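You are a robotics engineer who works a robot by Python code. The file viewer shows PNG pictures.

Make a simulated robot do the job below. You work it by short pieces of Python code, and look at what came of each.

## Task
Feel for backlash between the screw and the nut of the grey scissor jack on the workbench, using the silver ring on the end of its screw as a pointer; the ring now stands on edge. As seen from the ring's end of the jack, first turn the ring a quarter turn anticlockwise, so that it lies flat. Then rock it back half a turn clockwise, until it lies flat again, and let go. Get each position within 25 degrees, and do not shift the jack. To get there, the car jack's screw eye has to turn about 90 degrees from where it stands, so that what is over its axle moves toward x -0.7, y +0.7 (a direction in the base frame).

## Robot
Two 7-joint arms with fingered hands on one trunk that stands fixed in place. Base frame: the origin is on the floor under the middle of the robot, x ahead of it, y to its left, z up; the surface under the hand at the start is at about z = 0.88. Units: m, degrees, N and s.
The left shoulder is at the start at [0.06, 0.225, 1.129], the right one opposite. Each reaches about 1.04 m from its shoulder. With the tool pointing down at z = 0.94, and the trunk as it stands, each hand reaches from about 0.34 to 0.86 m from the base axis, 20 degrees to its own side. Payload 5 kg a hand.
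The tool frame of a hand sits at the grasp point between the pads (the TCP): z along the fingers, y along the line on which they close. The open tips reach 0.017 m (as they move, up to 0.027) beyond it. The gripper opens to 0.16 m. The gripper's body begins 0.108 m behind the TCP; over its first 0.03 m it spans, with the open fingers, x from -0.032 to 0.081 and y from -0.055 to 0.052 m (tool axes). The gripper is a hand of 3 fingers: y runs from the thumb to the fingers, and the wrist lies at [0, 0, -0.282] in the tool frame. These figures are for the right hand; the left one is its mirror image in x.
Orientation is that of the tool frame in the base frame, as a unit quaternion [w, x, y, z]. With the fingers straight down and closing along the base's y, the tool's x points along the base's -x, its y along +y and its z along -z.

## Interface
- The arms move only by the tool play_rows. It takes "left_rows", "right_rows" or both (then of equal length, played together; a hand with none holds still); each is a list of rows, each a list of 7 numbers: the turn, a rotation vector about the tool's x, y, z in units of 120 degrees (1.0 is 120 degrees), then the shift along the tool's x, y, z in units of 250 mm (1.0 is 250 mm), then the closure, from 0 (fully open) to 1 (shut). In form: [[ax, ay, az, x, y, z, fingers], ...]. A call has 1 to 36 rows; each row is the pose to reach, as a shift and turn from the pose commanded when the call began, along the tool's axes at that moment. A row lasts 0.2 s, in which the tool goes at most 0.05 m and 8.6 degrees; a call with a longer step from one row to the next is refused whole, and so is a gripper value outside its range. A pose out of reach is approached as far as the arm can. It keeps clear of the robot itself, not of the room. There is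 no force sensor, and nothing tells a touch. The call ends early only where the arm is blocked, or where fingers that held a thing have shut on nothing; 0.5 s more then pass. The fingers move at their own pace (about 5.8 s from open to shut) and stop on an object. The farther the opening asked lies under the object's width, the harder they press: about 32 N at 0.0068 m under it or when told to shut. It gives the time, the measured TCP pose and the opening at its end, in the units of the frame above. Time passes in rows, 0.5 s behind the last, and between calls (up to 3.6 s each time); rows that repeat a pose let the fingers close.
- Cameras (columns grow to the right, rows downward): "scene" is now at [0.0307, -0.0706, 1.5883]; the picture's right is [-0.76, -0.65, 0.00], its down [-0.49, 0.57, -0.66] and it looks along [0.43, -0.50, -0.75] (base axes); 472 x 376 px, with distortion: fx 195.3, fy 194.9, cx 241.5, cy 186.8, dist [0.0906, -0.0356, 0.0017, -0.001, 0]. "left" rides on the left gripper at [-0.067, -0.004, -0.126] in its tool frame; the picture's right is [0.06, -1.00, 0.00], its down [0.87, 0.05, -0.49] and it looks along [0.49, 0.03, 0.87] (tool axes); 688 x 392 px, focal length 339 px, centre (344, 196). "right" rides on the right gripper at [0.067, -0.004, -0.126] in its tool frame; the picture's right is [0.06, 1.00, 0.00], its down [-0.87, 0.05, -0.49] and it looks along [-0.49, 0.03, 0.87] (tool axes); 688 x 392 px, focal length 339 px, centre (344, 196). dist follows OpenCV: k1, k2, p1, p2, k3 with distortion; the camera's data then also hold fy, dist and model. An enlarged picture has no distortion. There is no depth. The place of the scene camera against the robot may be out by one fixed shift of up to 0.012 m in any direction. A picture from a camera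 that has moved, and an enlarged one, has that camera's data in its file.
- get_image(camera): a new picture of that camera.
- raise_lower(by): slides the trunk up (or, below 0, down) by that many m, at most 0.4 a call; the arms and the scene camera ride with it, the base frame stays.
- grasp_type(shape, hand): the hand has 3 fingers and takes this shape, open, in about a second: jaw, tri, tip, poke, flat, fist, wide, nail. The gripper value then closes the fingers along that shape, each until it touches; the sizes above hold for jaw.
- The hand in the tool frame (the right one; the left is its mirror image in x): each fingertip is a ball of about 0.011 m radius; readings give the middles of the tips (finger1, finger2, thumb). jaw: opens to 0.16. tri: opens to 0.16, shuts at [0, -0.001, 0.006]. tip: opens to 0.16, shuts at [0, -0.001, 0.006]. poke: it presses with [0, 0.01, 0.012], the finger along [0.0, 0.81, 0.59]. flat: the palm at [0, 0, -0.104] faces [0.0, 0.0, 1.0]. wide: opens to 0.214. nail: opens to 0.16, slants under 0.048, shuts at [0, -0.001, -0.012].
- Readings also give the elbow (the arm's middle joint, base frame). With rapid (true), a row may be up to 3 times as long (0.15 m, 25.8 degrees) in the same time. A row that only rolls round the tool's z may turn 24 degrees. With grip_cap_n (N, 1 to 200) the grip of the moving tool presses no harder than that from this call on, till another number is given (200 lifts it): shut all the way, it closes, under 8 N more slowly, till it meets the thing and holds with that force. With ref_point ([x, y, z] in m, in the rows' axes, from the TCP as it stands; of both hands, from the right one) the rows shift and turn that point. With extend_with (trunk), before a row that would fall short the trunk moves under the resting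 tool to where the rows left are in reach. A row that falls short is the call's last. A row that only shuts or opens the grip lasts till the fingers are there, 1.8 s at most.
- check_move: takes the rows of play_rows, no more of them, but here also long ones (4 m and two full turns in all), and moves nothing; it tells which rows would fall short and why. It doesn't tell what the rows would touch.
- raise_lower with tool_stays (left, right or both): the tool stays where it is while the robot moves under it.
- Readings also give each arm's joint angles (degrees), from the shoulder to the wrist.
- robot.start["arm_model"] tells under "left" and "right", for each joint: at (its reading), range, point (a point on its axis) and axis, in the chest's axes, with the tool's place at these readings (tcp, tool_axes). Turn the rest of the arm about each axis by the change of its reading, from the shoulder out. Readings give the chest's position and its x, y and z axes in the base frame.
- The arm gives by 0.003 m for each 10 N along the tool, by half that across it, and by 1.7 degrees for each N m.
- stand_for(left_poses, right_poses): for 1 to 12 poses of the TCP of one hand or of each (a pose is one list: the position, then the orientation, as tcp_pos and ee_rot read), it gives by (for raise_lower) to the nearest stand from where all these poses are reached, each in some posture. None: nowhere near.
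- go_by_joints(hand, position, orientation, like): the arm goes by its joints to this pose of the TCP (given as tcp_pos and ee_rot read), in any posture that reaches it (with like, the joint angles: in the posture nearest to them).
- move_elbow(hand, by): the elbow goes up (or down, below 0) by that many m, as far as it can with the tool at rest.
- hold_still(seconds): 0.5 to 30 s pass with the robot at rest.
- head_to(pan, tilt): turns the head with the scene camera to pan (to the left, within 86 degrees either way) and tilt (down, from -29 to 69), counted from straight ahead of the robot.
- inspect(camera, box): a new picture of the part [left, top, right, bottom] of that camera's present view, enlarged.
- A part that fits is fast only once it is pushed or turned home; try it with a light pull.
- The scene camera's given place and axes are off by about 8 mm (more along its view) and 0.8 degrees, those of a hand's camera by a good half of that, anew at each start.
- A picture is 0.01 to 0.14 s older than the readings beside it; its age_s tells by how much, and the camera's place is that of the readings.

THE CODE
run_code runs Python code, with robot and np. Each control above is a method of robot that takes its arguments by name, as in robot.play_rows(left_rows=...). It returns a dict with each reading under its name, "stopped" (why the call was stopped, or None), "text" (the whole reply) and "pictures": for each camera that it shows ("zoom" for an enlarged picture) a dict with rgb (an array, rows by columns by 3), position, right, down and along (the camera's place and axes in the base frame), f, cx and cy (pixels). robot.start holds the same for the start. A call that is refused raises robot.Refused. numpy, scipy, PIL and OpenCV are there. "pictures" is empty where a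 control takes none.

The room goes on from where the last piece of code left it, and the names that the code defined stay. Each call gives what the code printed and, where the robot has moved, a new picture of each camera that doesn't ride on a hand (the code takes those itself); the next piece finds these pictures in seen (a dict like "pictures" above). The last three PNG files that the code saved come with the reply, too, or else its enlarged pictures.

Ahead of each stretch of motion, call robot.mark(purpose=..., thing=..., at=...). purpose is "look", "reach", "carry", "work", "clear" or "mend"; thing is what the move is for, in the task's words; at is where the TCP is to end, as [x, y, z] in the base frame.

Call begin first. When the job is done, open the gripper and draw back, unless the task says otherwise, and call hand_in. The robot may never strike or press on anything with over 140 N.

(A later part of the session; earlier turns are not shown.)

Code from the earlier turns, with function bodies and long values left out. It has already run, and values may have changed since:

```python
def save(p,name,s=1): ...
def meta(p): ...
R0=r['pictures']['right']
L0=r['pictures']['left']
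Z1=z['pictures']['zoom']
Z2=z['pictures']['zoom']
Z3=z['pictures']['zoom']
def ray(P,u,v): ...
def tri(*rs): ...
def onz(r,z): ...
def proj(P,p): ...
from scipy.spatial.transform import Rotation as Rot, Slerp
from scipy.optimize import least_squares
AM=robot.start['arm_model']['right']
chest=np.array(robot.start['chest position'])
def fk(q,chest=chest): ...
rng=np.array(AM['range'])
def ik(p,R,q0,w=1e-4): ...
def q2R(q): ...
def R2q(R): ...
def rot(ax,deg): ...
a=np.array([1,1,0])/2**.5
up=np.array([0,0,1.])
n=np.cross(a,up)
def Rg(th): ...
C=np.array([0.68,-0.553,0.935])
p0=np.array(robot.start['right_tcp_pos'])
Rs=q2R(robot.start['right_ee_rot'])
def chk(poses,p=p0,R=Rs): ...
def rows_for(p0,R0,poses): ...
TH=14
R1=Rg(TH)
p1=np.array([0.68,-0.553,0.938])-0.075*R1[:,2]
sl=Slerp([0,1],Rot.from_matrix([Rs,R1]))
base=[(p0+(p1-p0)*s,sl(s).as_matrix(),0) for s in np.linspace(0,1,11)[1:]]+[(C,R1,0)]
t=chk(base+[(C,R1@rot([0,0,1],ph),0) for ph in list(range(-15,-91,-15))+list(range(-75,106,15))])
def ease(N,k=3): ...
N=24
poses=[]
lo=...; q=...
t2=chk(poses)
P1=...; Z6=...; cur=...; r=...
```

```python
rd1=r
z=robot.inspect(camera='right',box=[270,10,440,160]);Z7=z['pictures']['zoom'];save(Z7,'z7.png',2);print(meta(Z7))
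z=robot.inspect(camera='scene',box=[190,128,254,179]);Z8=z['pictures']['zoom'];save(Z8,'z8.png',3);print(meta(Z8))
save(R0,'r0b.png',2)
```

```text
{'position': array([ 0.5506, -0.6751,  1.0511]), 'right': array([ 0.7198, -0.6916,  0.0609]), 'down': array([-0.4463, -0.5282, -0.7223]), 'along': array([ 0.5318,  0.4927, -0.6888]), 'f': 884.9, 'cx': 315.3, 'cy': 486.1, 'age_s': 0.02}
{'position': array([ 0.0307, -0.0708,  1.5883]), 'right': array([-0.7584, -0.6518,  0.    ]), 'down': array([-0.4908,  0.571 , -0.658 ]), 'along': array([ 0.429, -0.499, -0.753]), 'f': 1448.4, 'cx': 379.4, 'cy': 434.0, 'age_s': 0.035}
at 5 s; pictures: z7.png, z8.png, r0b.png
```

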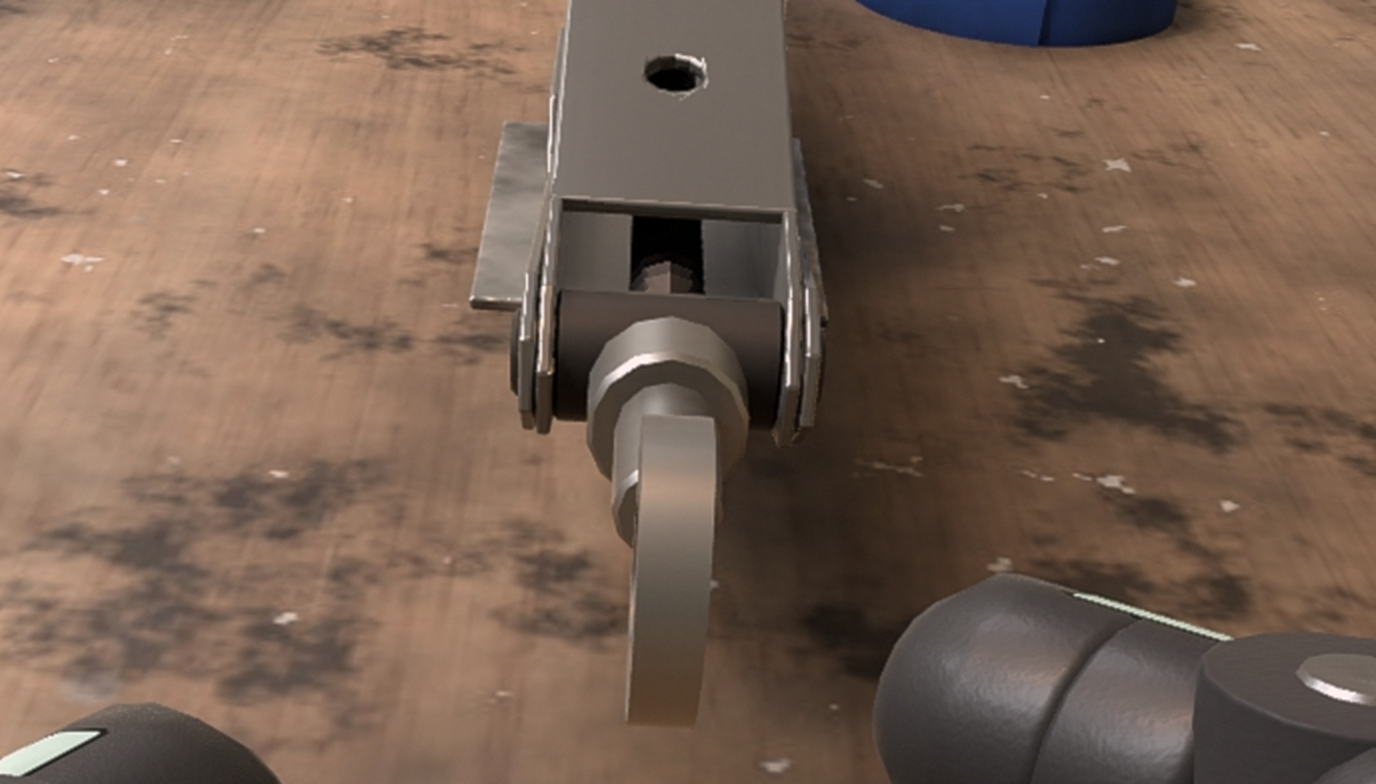

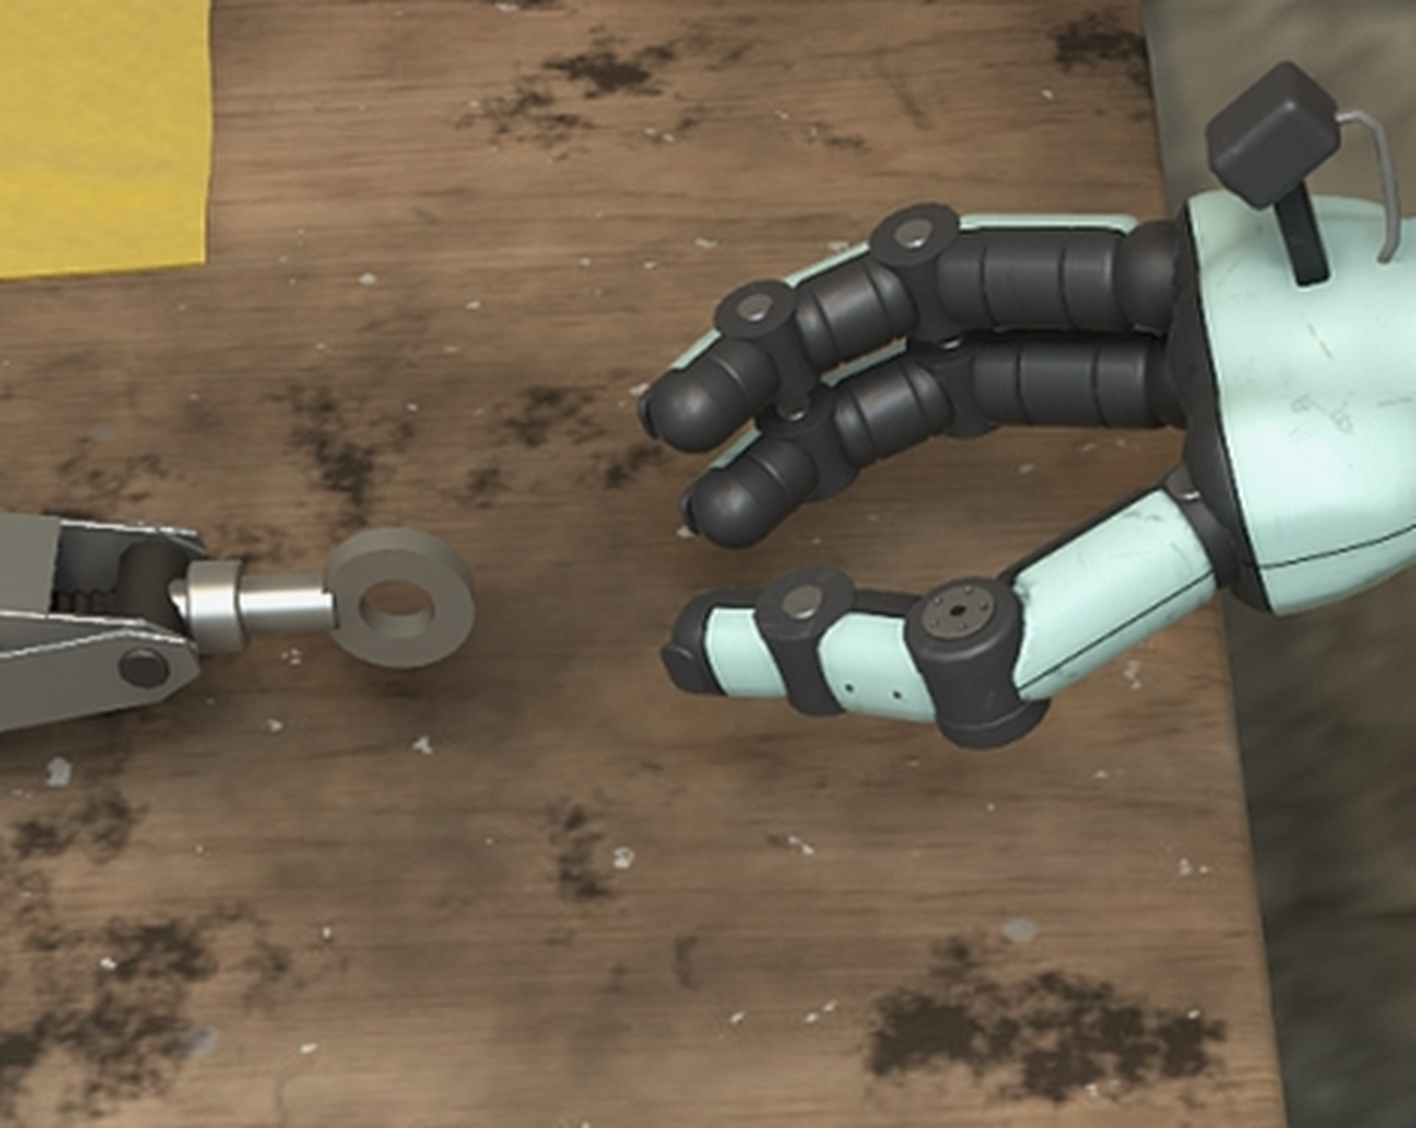

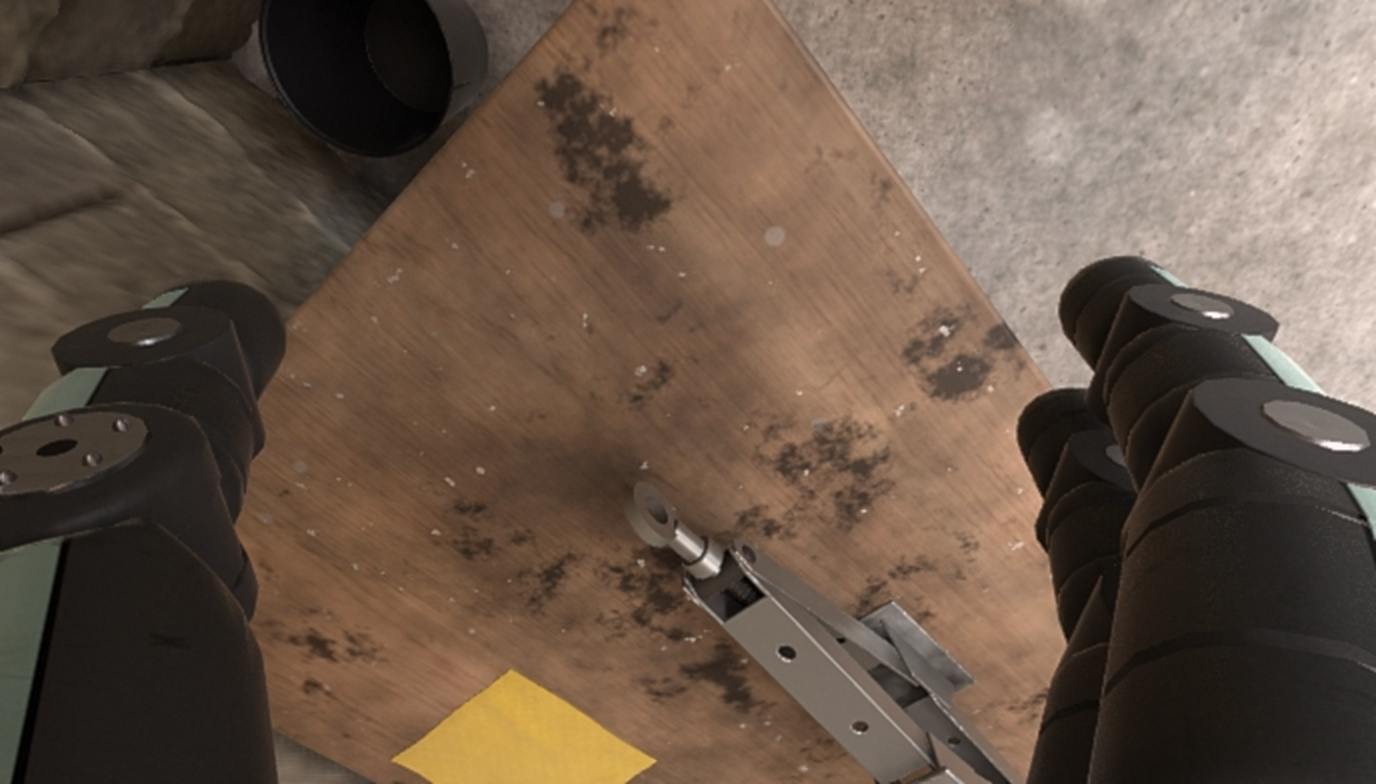

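```python
T0=(p0,Rs);T1=(np.array(rd1['right_tcp_pos']),R1)
V={'R0':(R0,2,T0),'Z2':(Z2,2,T0),'P1':(P1,2,T1),'Z7':(Z7,2,T1),'Z1':(Z1,2,None),'Z3':(Z3,2.5,None),'Z6':(Z6,2.5,None),'Z8':(Z8,3,None)}
def cam(k,x):
    P,s,T=V[k];Q=dict(P)
    if T is None: dR=Rot.from_rotvec(x[9:12]).as_matrix();dp=x[6:9]
    else: dR=Rot.from_rotvec(T[1]@x[3:6]).as_matrix();dp=T[1]@x[0:3]
    Q['position']=P['position']+dp
    for e in('right','down','along'):Q[e]=dR@P[e]
    Q['f']=P['f']*s;Q['cx']=P['cx']*s;Q['cy']=P['cy']*s
    return Q
OB={'A':{'Z8':(423,745),'P1':(720,372),'Z2':(430,62),'Z1':(683,489)},
'B':{'Z8':(624,857),'P1':(583,470),'R0':(641,370)},
'C':{'Z8':(801,845),'P1':(567,594),'R0':(585,321)},
'D':{'Z8':(107,963),'R0':(835,470),'Z7':(286,619)},
'E':{'Z6':(160,719),'P1':(400,246),'R0':(900,410)},
'F':{'Z6':(215,800),'P1':(262,276),'R0':(944,330)},
'G':{'Z8':(367,279),'P1':(1203,358)},
'H':{'Z2':(613,743),'Z7':(1112,483)},
'yel':{'Z8':(205,262),'P1':(1171,292),'R0':(511,670)},
'yel2':{'Z3':(716,262),'P1':(1038,142),'R0':(657,761)},
'b1':{'Z3':(686,577),'Z7':(470,299),'R0':(893,602)},
'b2':{'Z3':(439,590),'Z7':(505,122),'R0':(973,680)},
'h1':{'Z1':(116,283),'Z7':(676,74),'R0':(787,653)},
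'h2':{'Z3':(685,378),'R0':(860,727)},
't1':{'Z2':(918,570),'Z7':(553,197),'Z1':(289,347)},
't2':{'Z2':(738,682),'Z7':(794,208),'Z1':(299,251)},
'pin':{'Z1':(388,407),'Z2':(843,408)},
'ring':{'Z1':(657,346),'Z2':(479,235),'Z8':(397,608)}}
keys=list(OB);tab='ABCDEFGH'
tips=np.array(rd1['right_fingertips'])@R1.T+T1[0]
SIL=[('Z7',0,[(874,712),(885,662),(912,620),(880,760)]),('P1',1,[(766,425),(773,400),(775,452)]),('P1',2,[(563,352),(556,325),(553,382)]),
('Z8',0,[(695,452),(664,440),(652,410)]),('Z8',1,[(737,548),(706,535),(694,505)])]
def res(x,show=False):
    cs={k:cam(k,x) for k in V};r=[]
    for i,k in enumerate(keys):
        X=x[14+3*i:17+3*i]
        for v,uv in OB[k].items():
            e=proj(cs[v],X)-uv;sig=np.hypot(1.2,cs[v]['f']*(0.001 if V[v][2] else 0.0004));r+=list(e/sig)
            if show and np.linalg.norm(e)>2*sig:print(k,v,e)
        if k in tab:r.append((X[2]-x[12])/0.0003)
    for v,j,pts in SIL:
        for uv in pts:
            o,d=ray(cs[v],*uv);e=np.linalg.norm(np.cross(tips[j]-o,d))-x[13];r.append(e/0.0008)
            if show:print('sil',v,j,round(e,4))
    r+=list(x[:3]/0.004)+list(x[3:6]/0.007)+list(x[6:9]/0.01)+list(x[9:12]/0.012)+[(x[13]-0.011)/0.0005]
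    return np.array(r)
x0=np.r_[np.zeros(12),0.885,0.011,np.concatenate([tri(*[ray(cam(v,np.zeros(12)),*uv) for v,uv in OB[k].items()])[0] for k in keys])]
s=least_squares(res,x0,loss='soft_l1',x_scale=0.01);X=s.x;res(X,True)
print(s.cost,X[:14]);cov=np.linalg.inv(s.jac.T@s.jac);sd=np.sqrt(np.diag(cov))
PT={k:X[14+3*i:17+3*i] for i,k in enumerate(keys)}
for i,k in enumerate(keys):print(k,PT[k],sd[14+3*i:17+3*i])
d=PT['b2']-PT['b1'];print('yaw',np.degrees(np.arctan2(d[1],d[0])))
cs={k:cam(k,X) for k in V}
for k,(u,w) in {'thumb knuckle':((126,435),(958,610)),'thumb dist':((412,340),(802,601)),'f knuckle':((1194,392),(912,233)),'f dist':((970,279),(755,307))}.items():
    p,e=tri(ray(cs['P1'],*u),ray(cs['Z8'],*w));print(k,R1.T@(p-T1[0]),e[0])
# ring model
def ringgeo(y):
    aa=rot(up,y[3])@np.array([1,0,0.]);Rr=rot(aa,y[4]);return y[:3],aa,Rr@up,Rr@np.cross(aa,up)
RO=[('Z2',-1,'o',[(420,124),(390,160),(400,225),(440,295),(490,337),(525,349),(470,145),(520,197)]),('Z2',1,'o',[(347,200),(362,262),(405,328),(450,368),(490,381)]),
('Z2',-1,'i',[(452,179),(435,203),(460,258),(508,291),(524,268),(497,210)]),
('Z8',-1,'o',[(474,606),(405,668),(350,650),(455,650)]),('Z8',1,'o',[(390,528)]),('Z8',-1,'i',[(360,606),(434,608),(396,579),(398,637)])]
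def rres(y):
    c,aa,uu,nn=ringgeo(y);r=[]
    th=np.linspace(0,2*np.pi,1441)
    def circ(sg,rad): return c+sg*y[7]/2*nn+rad*(np.outer(np.cos(th),aa)+np.outer(np.sin(th),uu))
    for v,sg,io,pts in RO+[('Z7',-1,'o',[(641,416),(637,500),(631,600),(626,722)]),('Z7',1,'o',[(713,419),(716,490),(711,590),(696,725)])]:
        cc=circ(sg,y[5] if io=='o' else y[6])
        for uv in pts:
            o,d=ray(cs[v],*uv);r.append(np.linalg.norm(np.cross(cc-o,d),axis=1).min()/0.0003)
    uv=proj(cs['Z7'],circ(0,y[5]));r+=[(uv[1].min()-417)/2,(uv[1].max()-724)/2]
    m=PT['h2']-c;r.append((m@np.cross(aa,up))/0.001);m=PT['h1']-c;r.append((m@np.cross(aa,up))/0.0005)
    return np.array(r)
s2=least_squares(rres,np.r_[PT['ring']+0.004*n,45,0,0.018,0.009,0.008],x_scale=[.001]*3+[1,1]+[.001]*3,diff_step=1e-5);Y=s2.x;print(s2.cost,Y)
```

```text
D R0 [-28.8416   2.2151]
b2 R0 [4.1423 1.0201]
t2 Z7 [-4.2223  2.0682]
sil Z7 0 0.0003
sil Z7 0 0.0008
sil Z7 0 0.0011
sil Z7 0 -0.0003
sil P1 1 0.0002
sil P1 1 0.0001
sil P1 1 -0.0001
sil P1 2 -0.0011
sil P1 2 -0.0009
sil P1 2 -0.001
sil Z8 0 -0.0006
sil Z8 0 0.0009
sil Z8 0 0.0008
sil Z8 1 0.0001
sil Z8 1 0.0006
sil Z8 1 -0.0001
41.26930250726164 [-0.0039  0.0048  0.0056 -0.0029  0.0015  0.0098  0.004   0.0087  0.015
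  0.0064 -0.0007  0.0042  0.8797  0.0115]
A [ 0.702  -0.5556  0.8796] [0.0008 0.0004 0.0008]
B [ 0.6353 -0.5596  0.8797] [0.0006 0.0006 0.0008]
C [ 0.6059 -0.5908  0.8797] [0.0006 0.0006 0.0008]
D [ 0.7019 -0.4544  0.8796] [0.0009 0.0008 0.0008]
E [ 0.6539 -0.405   0.8797] [0.0009 0.0011 0.0008]
F [ 0.6013 -0.3906  0.8797] [0.0009 0.0013 0.0008]
G [ 0.8555 -0.6775  0.8797] [0.002  0.001  0.0008]
H [ 0.8558 -0.5178  0.8797] [0.0017 0.0009 0.0008]
yel [ 0.8942 -0.6524  0.8808] [0.0025 0.001  0.0014]
yel2 [ 1.0025 -0.5387  0.8816] [0.0032 0.0012 0.0015]
b1 [ 0.8075 -0.3787  0.8823] [0.0016 0.0013 0.0011]
b2 [ 0.8888 -0.2977  0.8822] [0.0022 0.0018 0.0012]
h1 [ 0.7752 -0.4677  0.9565] [0.0012 0.0008 0.0008]
h2 [ 0.8242 -0.4188  0.9682] [0.0022 0.0011 0.0014]
t1 [ 0.736  -0.4821  0.9504] [0.001  0.0007 0.0008]
t2 [ 0.7611 -0.5058  0.95  ] [0.0012 0.0007 0.0009]
pin [ 0.7194 -0.4929  0.9359] [0.0013 0.0006 0.0012]
ring [ 0.6902 -0.5461  0.9359] [0.0011 0.0005 0.0013]
yaw 44.92745121134094
thumb knuckle [ 0.0158 -0.065  -0.0526] 0.00012782416087252262
thumb dist [ 0.0123 -0.0447 -0.0161] 0.0001284799437431849
f knuckle [ 0.0268  0.0612 -0.05  ] 0.00040753444048903195
f dist [ 0.026   0.049  -0.0107] 0.00022823516726349795
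15.447139897862277 [ 0.6935 -0.5492  0.9355 44.9128  0.2831  0.0178  0.0088  0.0082]
at 5 s; pictures: none, as the robot has not moved
```

```python
del OB['D']['R0']
s=least_squares(res,X,loss='soft_l1',x_scale=0.01);X=s.x;print(s.cost,X[:14])
PT={k:X[14+3*i:17+3*i] for i,k in enumerate(keys)};cs={k:cam(k,X) for k in V}
s2=least_squares(rres,Y,x_scale=[.001]*3+[1,1]+[.001]*3,diff_step=1e-5);Y=s2.x;print(s2.cost,Y)
for k,uv,xx in (('thumb knuckle open',(57,447),0.0158),('finger knuckle open',(1316,424),0.0268)):
    o,d=ray(cs['R0'],*uv);o=Rs.T@(o-p0);d=Rs.T@d;print(k,o+d*(xx-o[0])/d[0])
C=Y[:3].copy();TH=23;RG=Rg(TH)
pg=C-RG@np.array([0,-0.0025,0.0058]);print(pg)
assert np.linalg.norm(C-[0.6935,-0.5492,0.9355])<0.003
sl=Slerp([0,1],Rot.from_matrix([cur[1],RG]))
poses=[(cur[0]+(pg-cur[0])*s_,sl(s_).as_matrix(),0.72+0.11*s_) for s_ in ease(8)]
t=chk(poses+[(pg,RG@rot([0,0,1],ph),0.83) for ph in list(range(-15,-91,-15))+list(range(-75,106,15))],*cur);print(t)
if t.startswith('every'):
    robot.mark(purpose='reach',thing='silver ring on the jack screw',at=[float(x) for x in pg])
    r=robot.play_rows(right_rows=rows_for(*cur,poses));cur=(pg,RG)
    def show(r):
        for l in r['text'].split('\n'):
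            if not l.startswith(('left','head','chest axes','trunk')):print(l)
        print('stopped',r['stopped'])
    show(r);rd2=r
    P2=robot.get_image(camera='right')['pictures']['right'];save(P2,'r2.png',2)
    Z9=robot.inspect(camera='right',box=[250,70,430,240])['pictures']['zoom'];save(Z9,'z9.png',2)
    Z10=robot.inspect(camera='scene',box=[180,133,230,173])['pictures']['zoom'];save(Z10,'z10.png',2.5)
```

```text
20.184752376043217 [-0.004   0.0048  0.0057 -0.0028  0.0016  0.0097  0.0046  0.008   0.0142
  0.0064 -0.0008  0.0044  0.8798  0.0115]
17.372909661753663 [ 0.6934 -0.5492  0.9355 44.9274  0.2932  0.0178  0.0088  0.0082]
thumb knuckle open [ 0.0158 -0.0639 -0.0572]
finger knuckle open [ 0.0268  0.0738 -0.059 ]
[ 0.6914 -0.5548  0.9378]
every row is in reach
time_s: 7.4
right_tcp_pos: [0.6935, -0.5537, 0.9376]
right_ee_rot: [-0.213, 0.77, 0.32, 0.509]
right_width: 0.0258
right_shape: jaw
right_fingertips: [[0.015, 0.0229, 0.0068], [-0.0147, 0.023, 0.0064], [0.0003, -0.0246, 0.0033]]
right_joint angles: [46.1, 52.6, -4.9, 62.5, 35.9, 87.3, -62.0]
right_elbow: [0.2923, -0.5286, 1.2431]
right joints allow a turn about the tool's z of: [260.0, -160.0]
chest position: [0.0002, -0.001, 1.1279]
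stopped None
at 7 s; pictures: scene, r2.png, z9.png, z10.png
```

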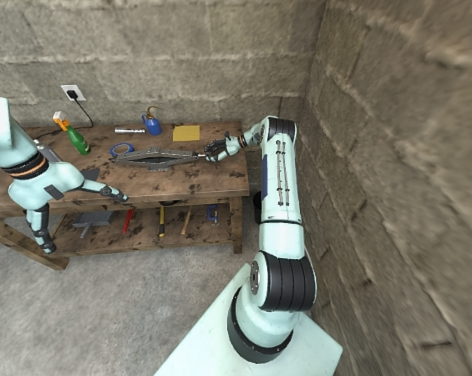

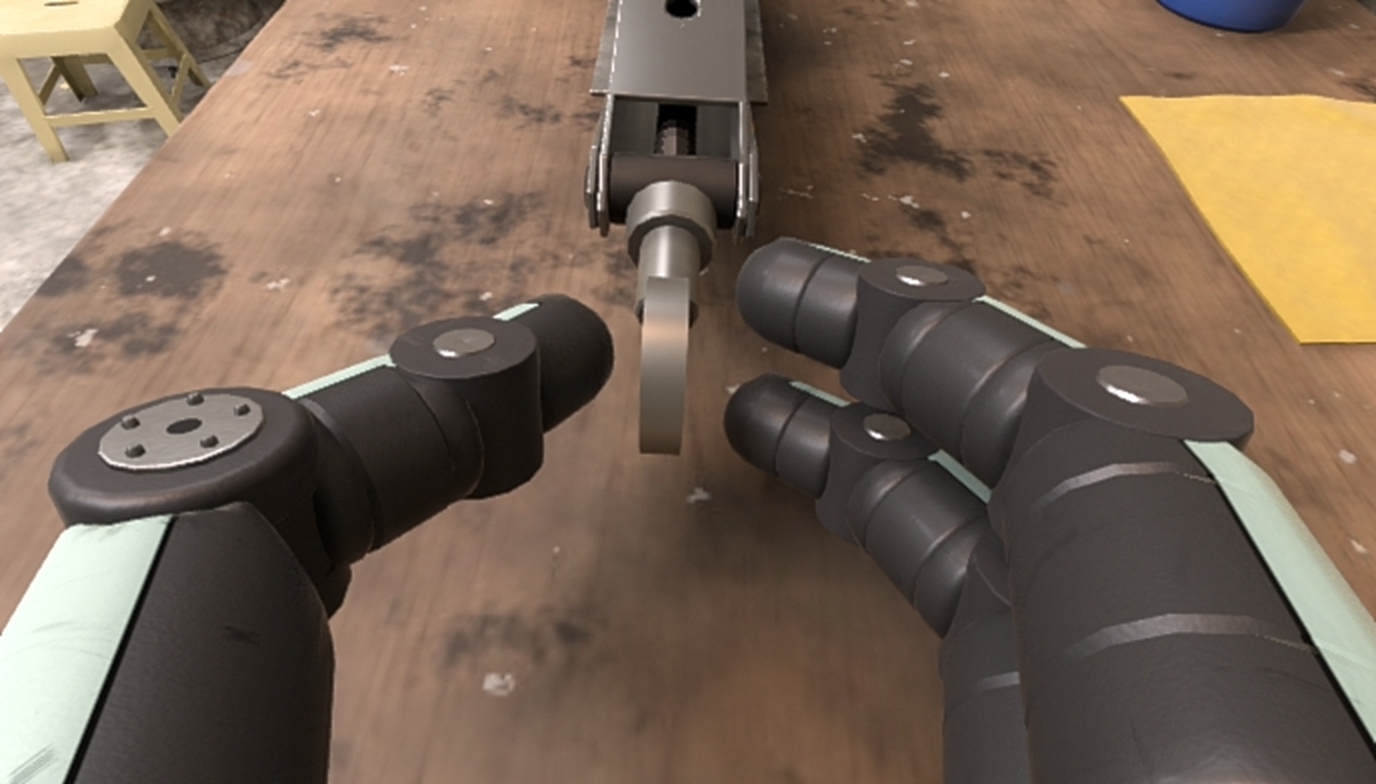

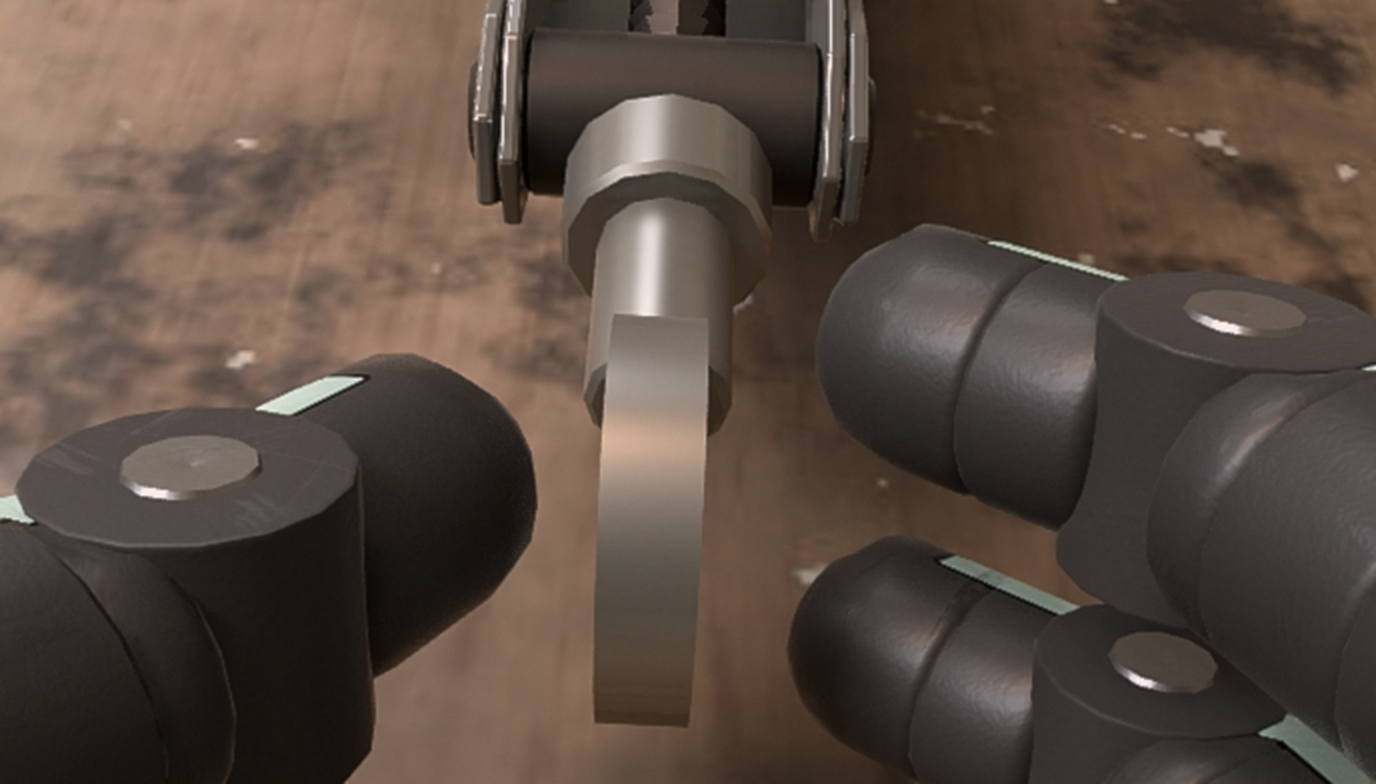

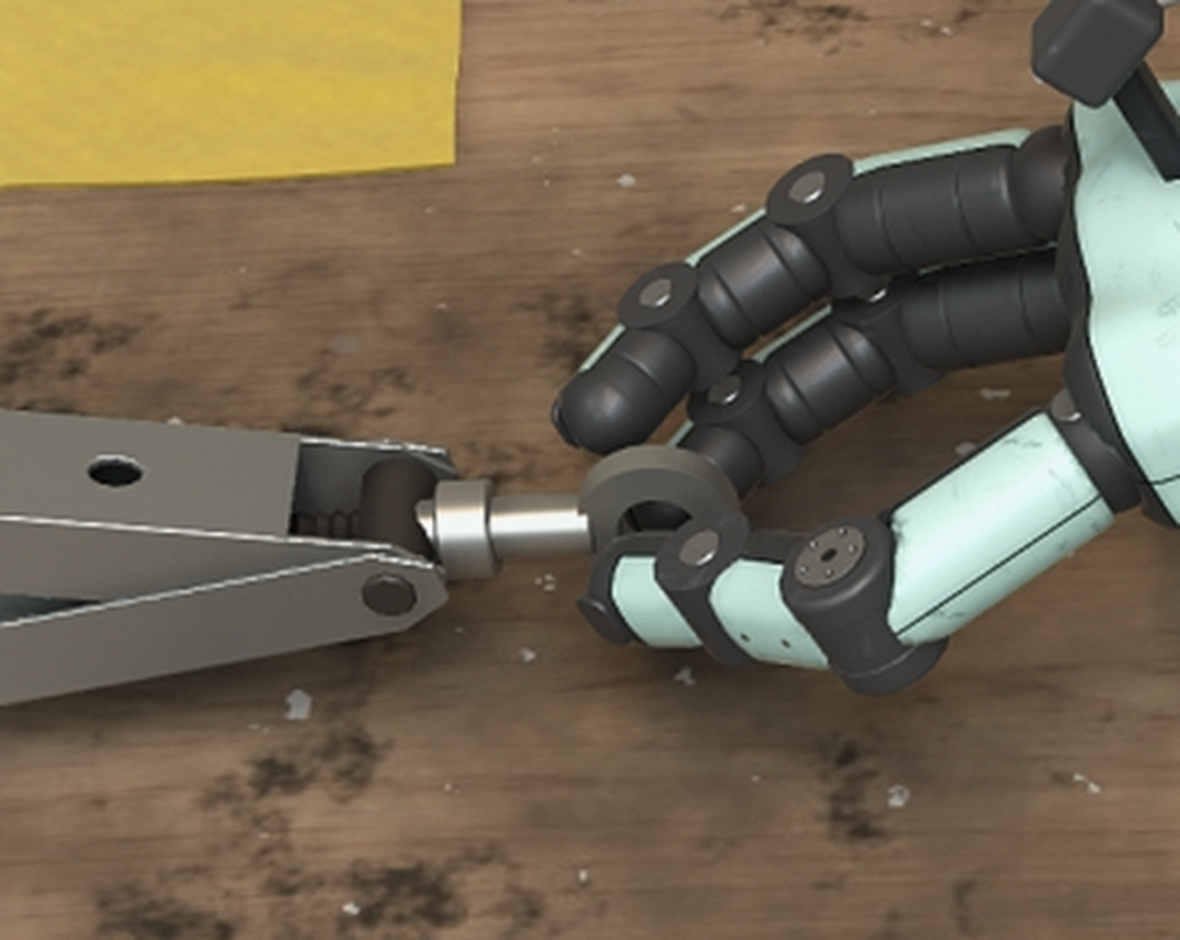

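```python
T2=(np.array(rd2['right_tcp_pos']),RG)
V['Z9']=(Z9,2,T2);V['P2']=(P2,2,T2);V['Z10']=(Z10,2.5,None)
cs={k:cam(k,X) for k in V}
o,d1=ray(cs['Z9'],660,316);_,d2=ray(cs['Z9'],641,725)
h=np.arccos(d1@d2)/2;dm=(d1+d2)/np.linalg.norm(d1+d2)
for rr in (0.0175,0.018):
    c=o+dm*rr/np.sin(h);print(c,RG.T@(c-T2[0]))
print(RG.T@(C-T2[0]))
for k in ('A','B','E','F','yel','yel2','t1','t2','h1','b1'):print(k,proj(cs['P2'],PT[k]))
for k,uv,xx in (('thumb knuckle',(183,426),0.0158),('tk edge',(49,485),0.0145),('finger knuckle',(1142,384),0.0268),('fk edge',(1253,415),0.026),('td',(463,342),0.0123),('fd',(923,274),0.026)):
    o,d=ray(cs['P2'],*uv);o=RG.T@(o-T2[0]);d=RG.T@d;print(k,o+d*(xx-o[0])/d[0])
for k,uv,xx in (('thumb in',(537,498),0.0),('f1 in',(816,345),0.015),('f2 in',(788,643),-0.015)):
    o,d=ray(cs['Z9'],*uv);o=RG.T@(o-T2[0]);d=RG.T@d;print(k,o+d*(xx-o[0])/d[0])
for P,T in ((R0,T0),(P1,T1),(P2,T2)):print(T[1].T@(P['position']-T[0]))
print(fk(np.array(rd2['right_joint angles']))[0],fk(np.array(rd1['right_joint angles']))[0],p1)
```

```text
[ 0.6918 -0.5519  0.9382] [ 0.0006 -0.0025 -0.0001]
[ 0.6935 -0.5501  0.9353] [-0.0011 -0.0025  0.0033]
[-0.0007 -0.0032  0.0037]
A [695.8871 492.7156]
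B [496.8381 680.3085]
E [275.8011 281.954 ]
F [ 83.7109 335.8598]
yel [1299.0301  340.7337]
yel2 [1119.0124   95.4703]
t1 [607.2053  91.756 ]
t2 [740.7617  98.7079]
h1 [680.3194   4.9971]
b1 [589.1645  90.6396]
thumb knuckle [ 0.0158 -0.0593 -0.051 ]
tk edge [ 0.0145 -0.0672 -0.0615]
finger knuckle [ 0.0268  0.0548 -0.0496]
fk edge [ 0.026   0.0651 -0.0545]
td [ 0.0123 -0.0359 -0.0174]
fd [ 0.026   0.0406 -0.0111]
thumb in [ 0.     -0.0127  0.0046]
f1 in [0.015  0.011  0.0064]
f2 in [-0.015   0.0109  0.0063]
[ 0.066  -0.0005 -0.1262]
[ 0.0674 -0.0054 -0.1257]
[ 0.0666 -0.0059 -0.1257]
[ 0.6928 -0.554   0.9363] [ 0.6292 -0.6042  0.955 ] [ 0.6285 -0.6045  0.9561]
at 7 s; pictures: none, as the robot has not moved
```

```python
pg2=cur[0]+RG@np.array([-0.0006,-0.0004,-0.0015])
robot.mark(purpose='reach',thing='silver ring on the jack screw',at=[float(x) for x in pg2])
r=robot.play_rows(right_rows=rows_for(*cur,[(pg2,RG,0.87),(pg2,RG,1.0)]),grip_cap_n=24);cur=(pg2,RG);show(r);rd3=r
Z11=robot.inspect(camera='right',box=[250,70,430,240])['pictures']['zoom'];save(Z11,'z11.png',2)
Z12=robot.inspect(camera='scene',box=[180,133,230,173])['pictures']['zoom'];save(Z12,'z12.png',2.5)
```

```text
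time_s: 9.2
right_tcp_pos: [0.693, -0.5554, 0.9354]
right_ee_rot: [-0.213, 0.77, 0.32, 0.509]
right_width: 0.0019
right_shape: jaw
right_fingertips: [[0.0147, 0.0095, 0.0059], [-0.0149, 0.0093, 0.0061], [0.0, -0.0107, 0.0044]]
right_joint angles: [46.2, 52.6, -4.9, 62.5, 35.8, 87.4, -62.1]
right_elbow: [0.2923, -0.5286, 1.2431]
right joints allow a turn about the tool's z of: [260.0, -160.0]
chest position: [0.0002, -0.001, 1.1279]
stopped None
at 9 s; pictures: scene, z11.png, z12.png
```

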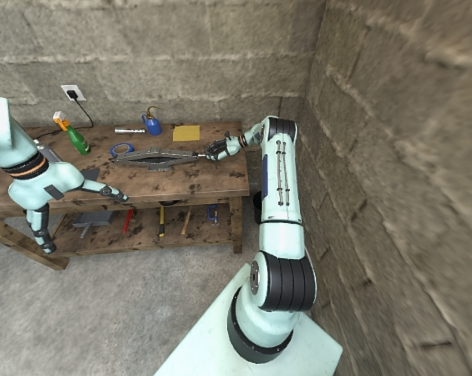

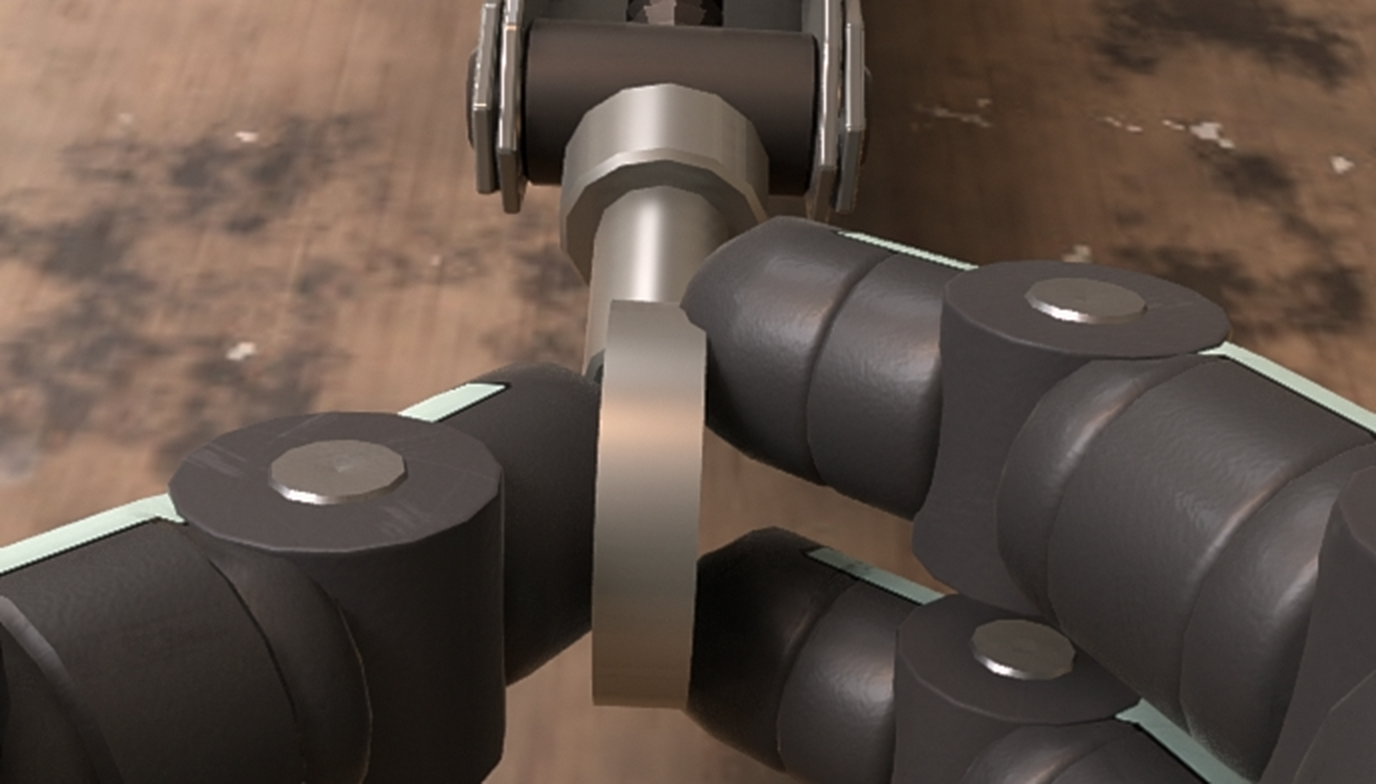

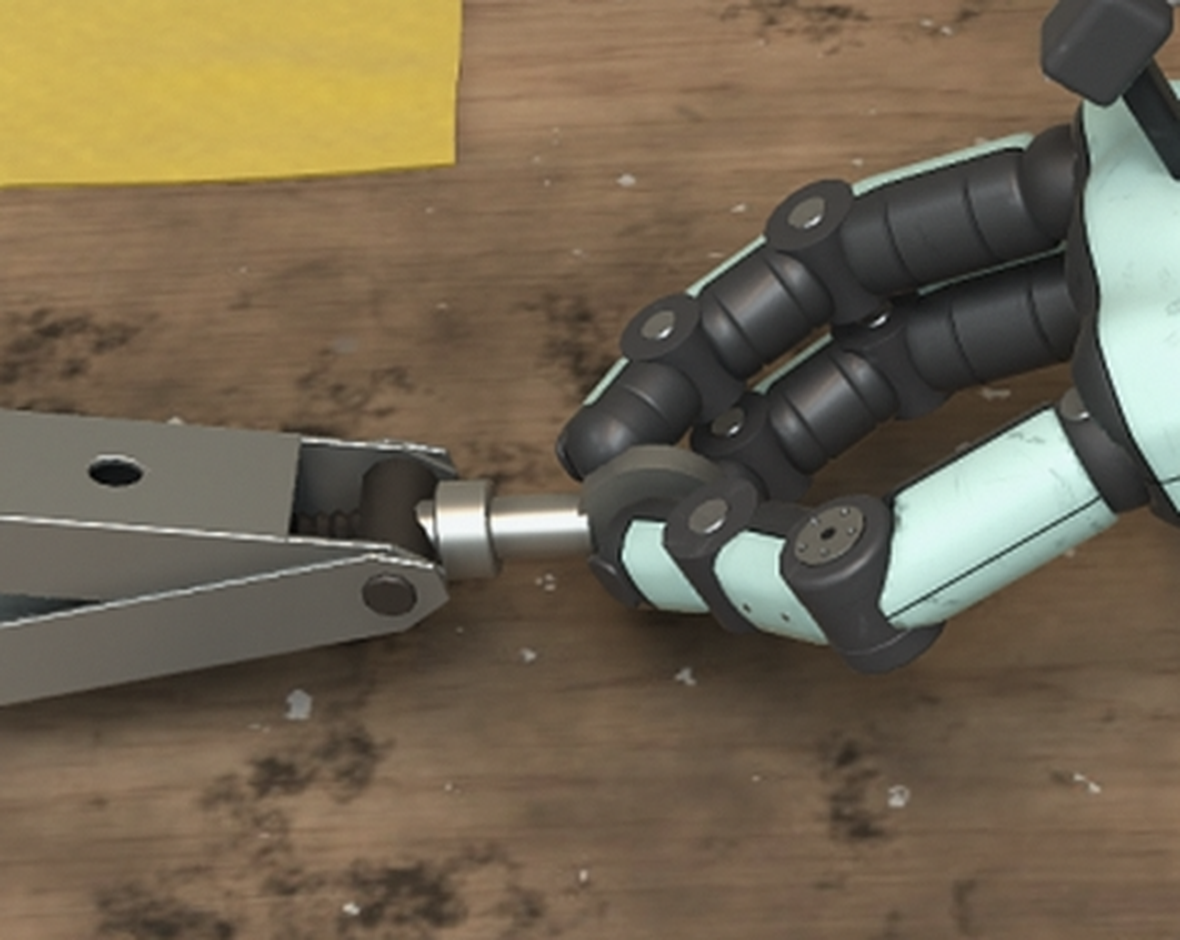

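```python
Ce=pg2+RG@np.array([-0.0002,-0.0027,0.005])
def rollpose(ph):
    R=RG@rot([0,0,1],ph);m=np.cross(a,R[:,0]);m/=np.linalg.norm(m)
    al=np.degrees(np.arcsin(R[:,1]@a))
    dt=np.interp(al,[-23,0,23],[0.007,0.008,0.011]);sh=np.interp(al,[-23,0,23],[0.0005,0,-0.0023])
    g=(dt+0.012)/(R[:,1]@m)
    return Ce-dt*m+sh*a-R@np.array([-0.0002,-0.0007-g/2,0.005]),R
print(rollpose(0)[0]-pg2)
poses=[(*rollpose(-91*s_),1.0) for s_ in ease(14,2)]
t=chk(poses,*cur);print(t)
if t.startswith('every'):
    robot.mark(purpose='work',thing='silver ring: quarter turn anticlockwise',at=[float(x) for x in poses[-1][0]])
    r=robot.play_rows(right_rows=rows_for(*cur,poses));cur=poses[-1][:2];show(r);rd4=r
    P4=robot.get_image(camera='right')['pictures']['right'];save(P4,'r4.png',2)
    Z13=robot.inspect(camera='right',box=[250,70,430,240])['pictures']['zoom'];save(Z13,'z13.png',2)
    Z14=robot.inspect(camera='scene',box=[180,133,230,173])['pictures']['zoom'];save(Z14,'z14.png',2.5)
    print(cur[0],R2q(cur[1]))
```

```text
[0. 0. 0.]
every row is in reach
time_s: 12.3
right_tcp_pos: [0.6913, -0.5504, 0.9407]
right_ee_rot: [0.221, 0.313, 0.767, 0.515]
right_width: 0.0024
right_shape: jaw
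right_fingertips: [[0.0159, 0.0154, 0.0078], [-0.015, 0.0093, 0.0049], [-0.0003, -0.0148, 0.0045]]
right_joint angles: [56.4, 52.7, 15.5, 64.3, 25.6, 77.6, -145.3]
right_elbow: [0.2578, -0.5591, 1.2319]
right joints allow a turn about the tool's z of: [350.0, -70.0]
chest position: [0.0, -0.0008, 1.1278]
stopped None
[ 0.6899 -0.5516  0.9388] [np.float64(0.21565896112594812), np.float64(0.3123791271024092), np.float64(0.7731654707728313), np.float64(0.5080606737796577)]
at 12 s; pictures: scene, r4.png, z13.png, z14.png
```

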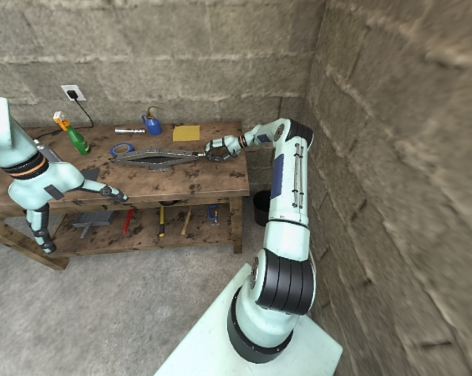

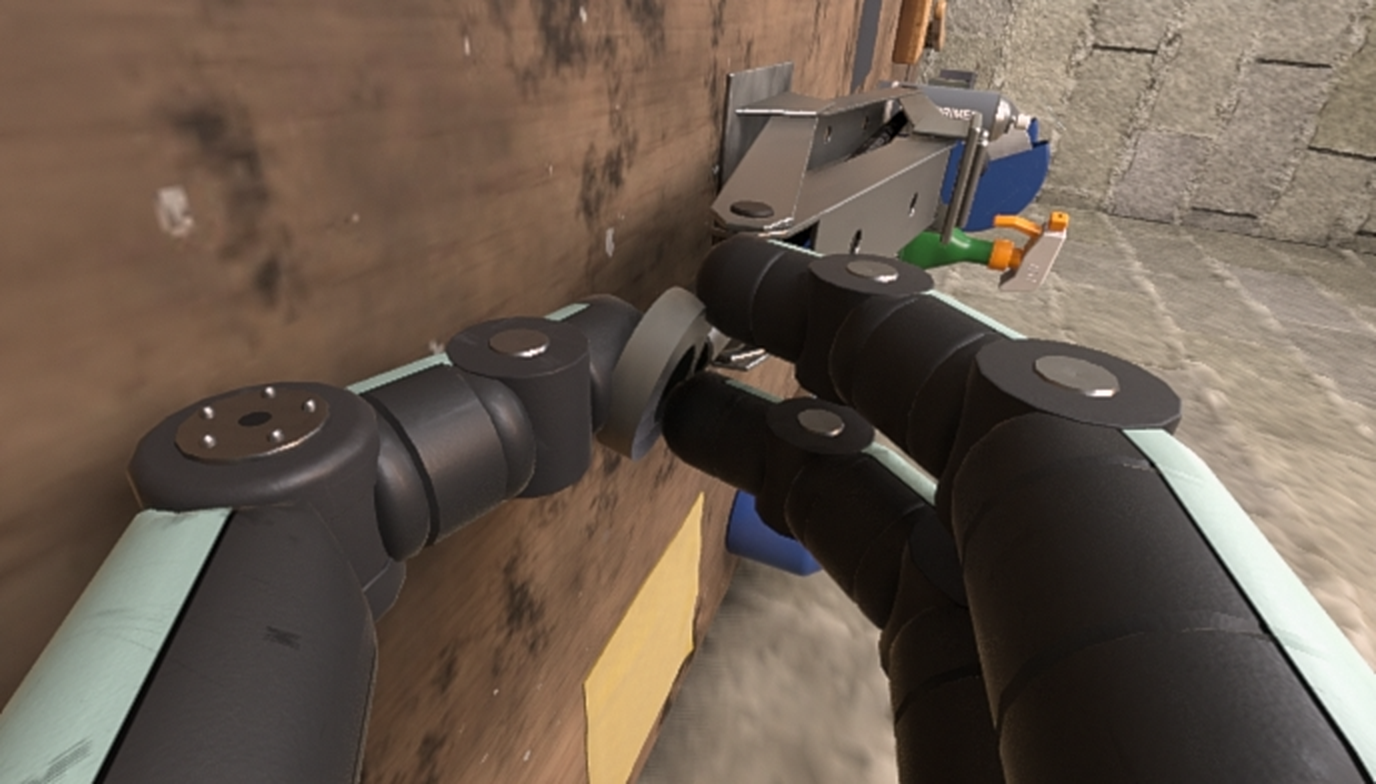

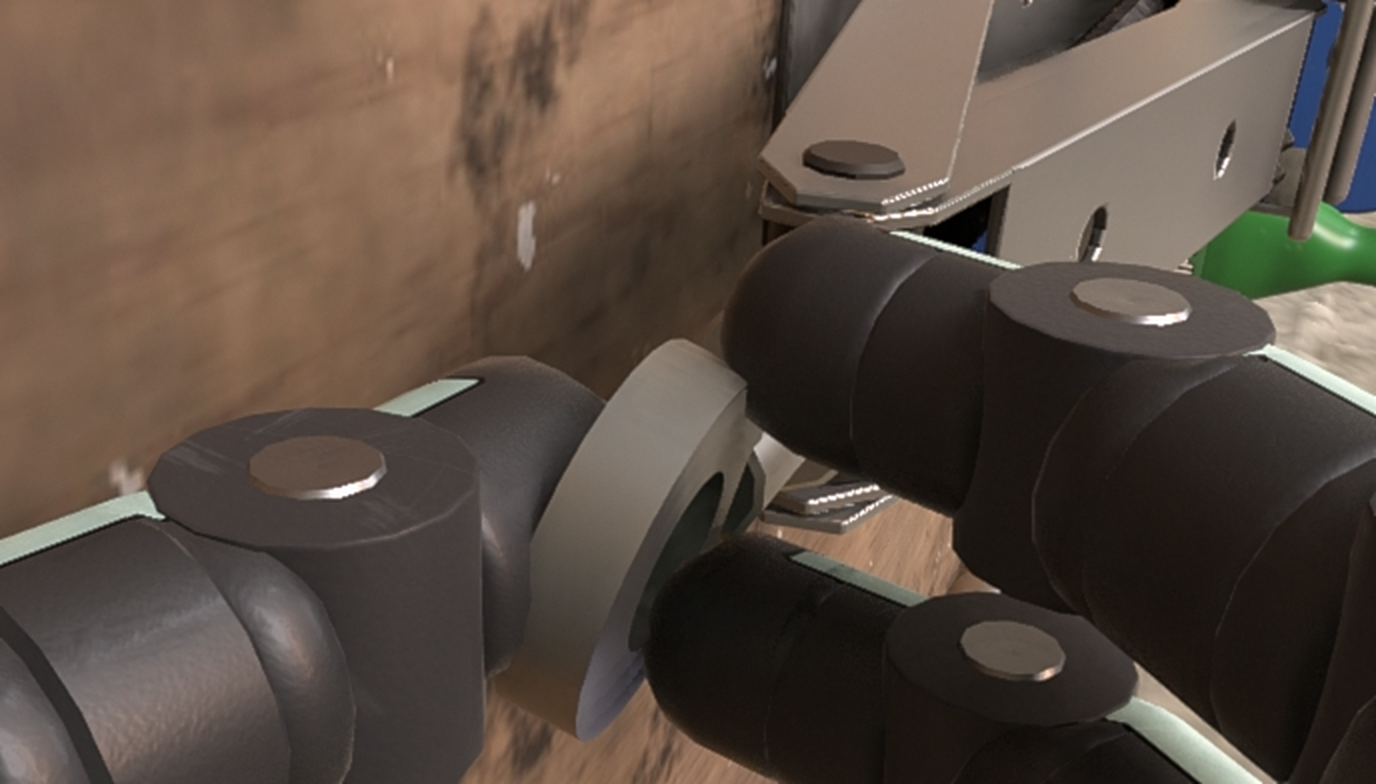

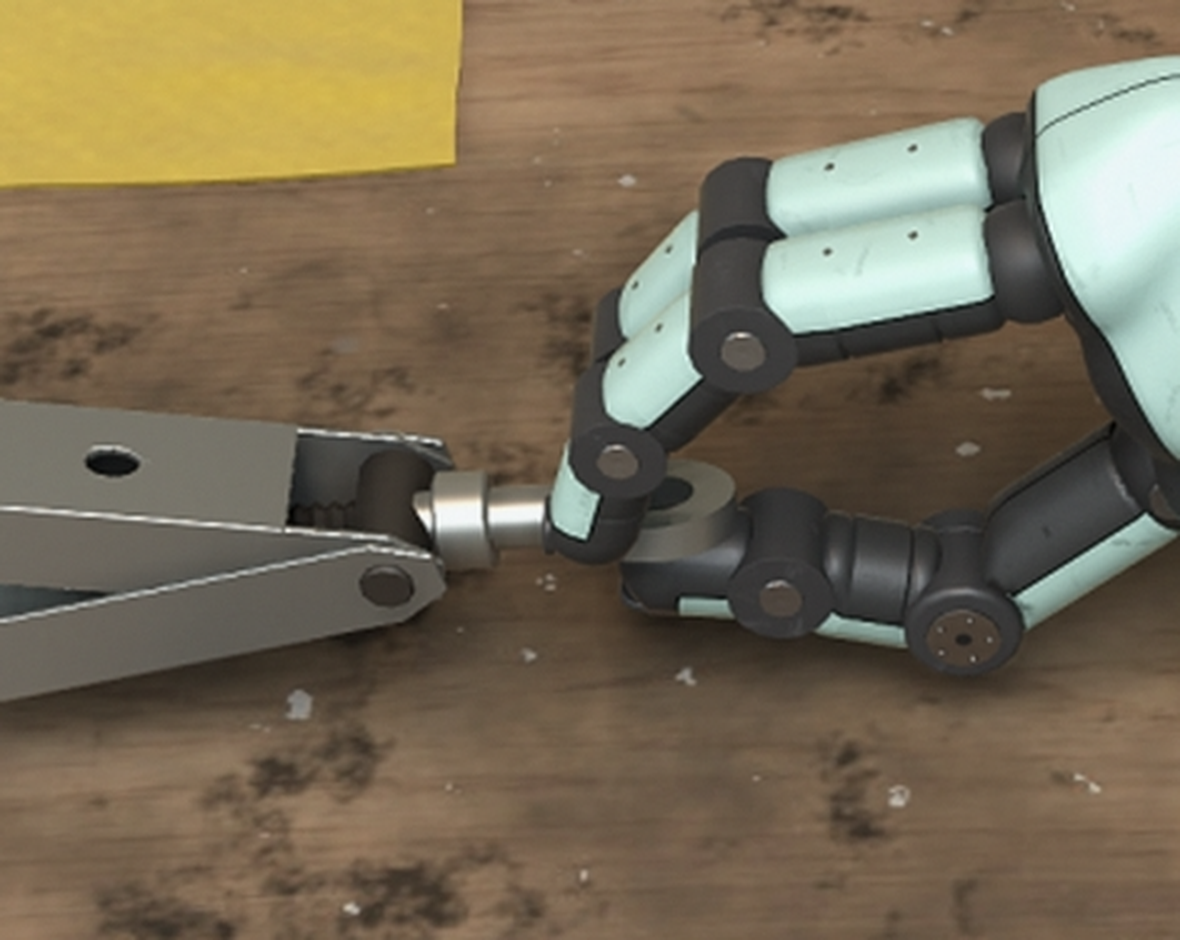

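```python
import cv2
V['Z13']=(Z13,2,(np.array(rd4['right_tcp_pos']),q2R(rd4['right_ee_rot'])));V['Z14']=(Z14,2.5,None);V['P4']=(P4,2,V['Z13'][2])
def fitring(obs,rho0):
    cs={k:cam(k,X) for k in V};th=np.linspace(0,2*np.pi,2881)
    def f(y):
        c,aa,uu,nn=ringgeo(np.r_[y[:3],45,y[3]]);r=[]
        for v,sg,io,pts in obs:
            cc=c+sg*0.0041*nn+(0.0179 if io=='o' else 0.0088)*(np.outer(np.cos(th),aa)+np.outer(np.sin(th),uu))
            for uv in pts:
                o,d=ray(cs[v],*uv);r.append(np.linalg.norm(np.cross(cc-o,d),axis=1).min()/(0.0002 if V[v][2] else 0.0008))
        return np.r_[r,(c-C)/0.004]
    s=least_squares(f,np.r_[C,rho0],x_scale=[.001]*3+[1],diff_step=1e-4);return s.x,s.cost
obs=[('Z13',1,'o',[(746,385),(700,435),(650,525),(610,610),(580,700),(577,725),(587,738),(620,712)]),('Z13',-1,'o',[(680,339),(640,362),(600,408),(560,480),(535,540)]),('Z13',1,'i',[(720,472),(685,515),(645,585),(629,635),(636,651),(722,495)]),
('Z14',1,'o',[(735,490),(700,462),(690,520),(650,530)]),('Z14',-1,'o',[(690,555),(640,563)])]
y,c=fitring(obs,-80);print(y,c,(y[:3]-C)@np.c_[a,n,up])
cs={k:cam(k,X) for k in V}
p,e=tri(ray(cs['Z13'],853,156),ray(cs['Z14'],385,586));print((p-PT['pin'])@np.c_[a,n,up],e)
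print(proj(cs['P4'],PT['b1']),proj(cs['P4'],PT['b2']),proj(cs['P4'],PT['B']))
def jackshift():
    Zn=robot.inspect(camera='scene',box=[105,125,215,195])['pictures']['zoom']
    g=lambda P:cv2.resize(cv2.cvtColor(np.array(P['rgb']).astype(np.uint8),cv2.COLOR_RGB2GRAY),None,fx=5,fy=5,interpolation=cv2.INTER_CUBIC)
    A_,B_=g(Z3),g(Zn)
    for k,(u,v) in {'pinR':(973,449),'pinL':(83,494),'saddle':(495,380),'base':(545,515),'baseL':(455,575),'torch':(250,145),'tape':(170,320),'cloth':(716,255)}.items():
        u*=2;v*=2;w=40 if k!='base' else 110;T=A_[v-36:v+36,u-w:u+w];S=B_[v-36-40:v+36+40,u-w-40:u+w+40]
        m=cv2.matchTemplate(S,T,cv2.TM_CCOEFF_NORMED);_,mx,_,l=cv2.minMaxLoc(m);print(k,'mm',((np.array(l)-40)/5/873*1080).round(1),round(mx,2))
    return Zn
save(jackshift(),'z15.png',2.5)
```

```text
[  0.6949  -0.5486   0.9382 -75.7783] 8.277817602869744 [0.0015 0.0006 0.0026]
[0.0003 0.0001 0.0023] [np.float64(3.382423612292613e-05), np.float64(3.382423612322524e-05)]
[729.9825  74.7947] [792.762   63.4881] [165.2227 219.2483]
pinR mm [-0.7 -2.2] 0.94
pinL mm [-1.5  0. ] 0.97
saddle mm [-1.7 -2.7] 0.98
base mm [0.  0.5] 0.88
baseL mm [0.  0.7] 0.95
torch mm [0.5 0. ] 1.0
tape mm [0. 0.] 0.99
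cloth mm [0.2 0. ] 1.0
at 12 s; pictures: z15.png
```

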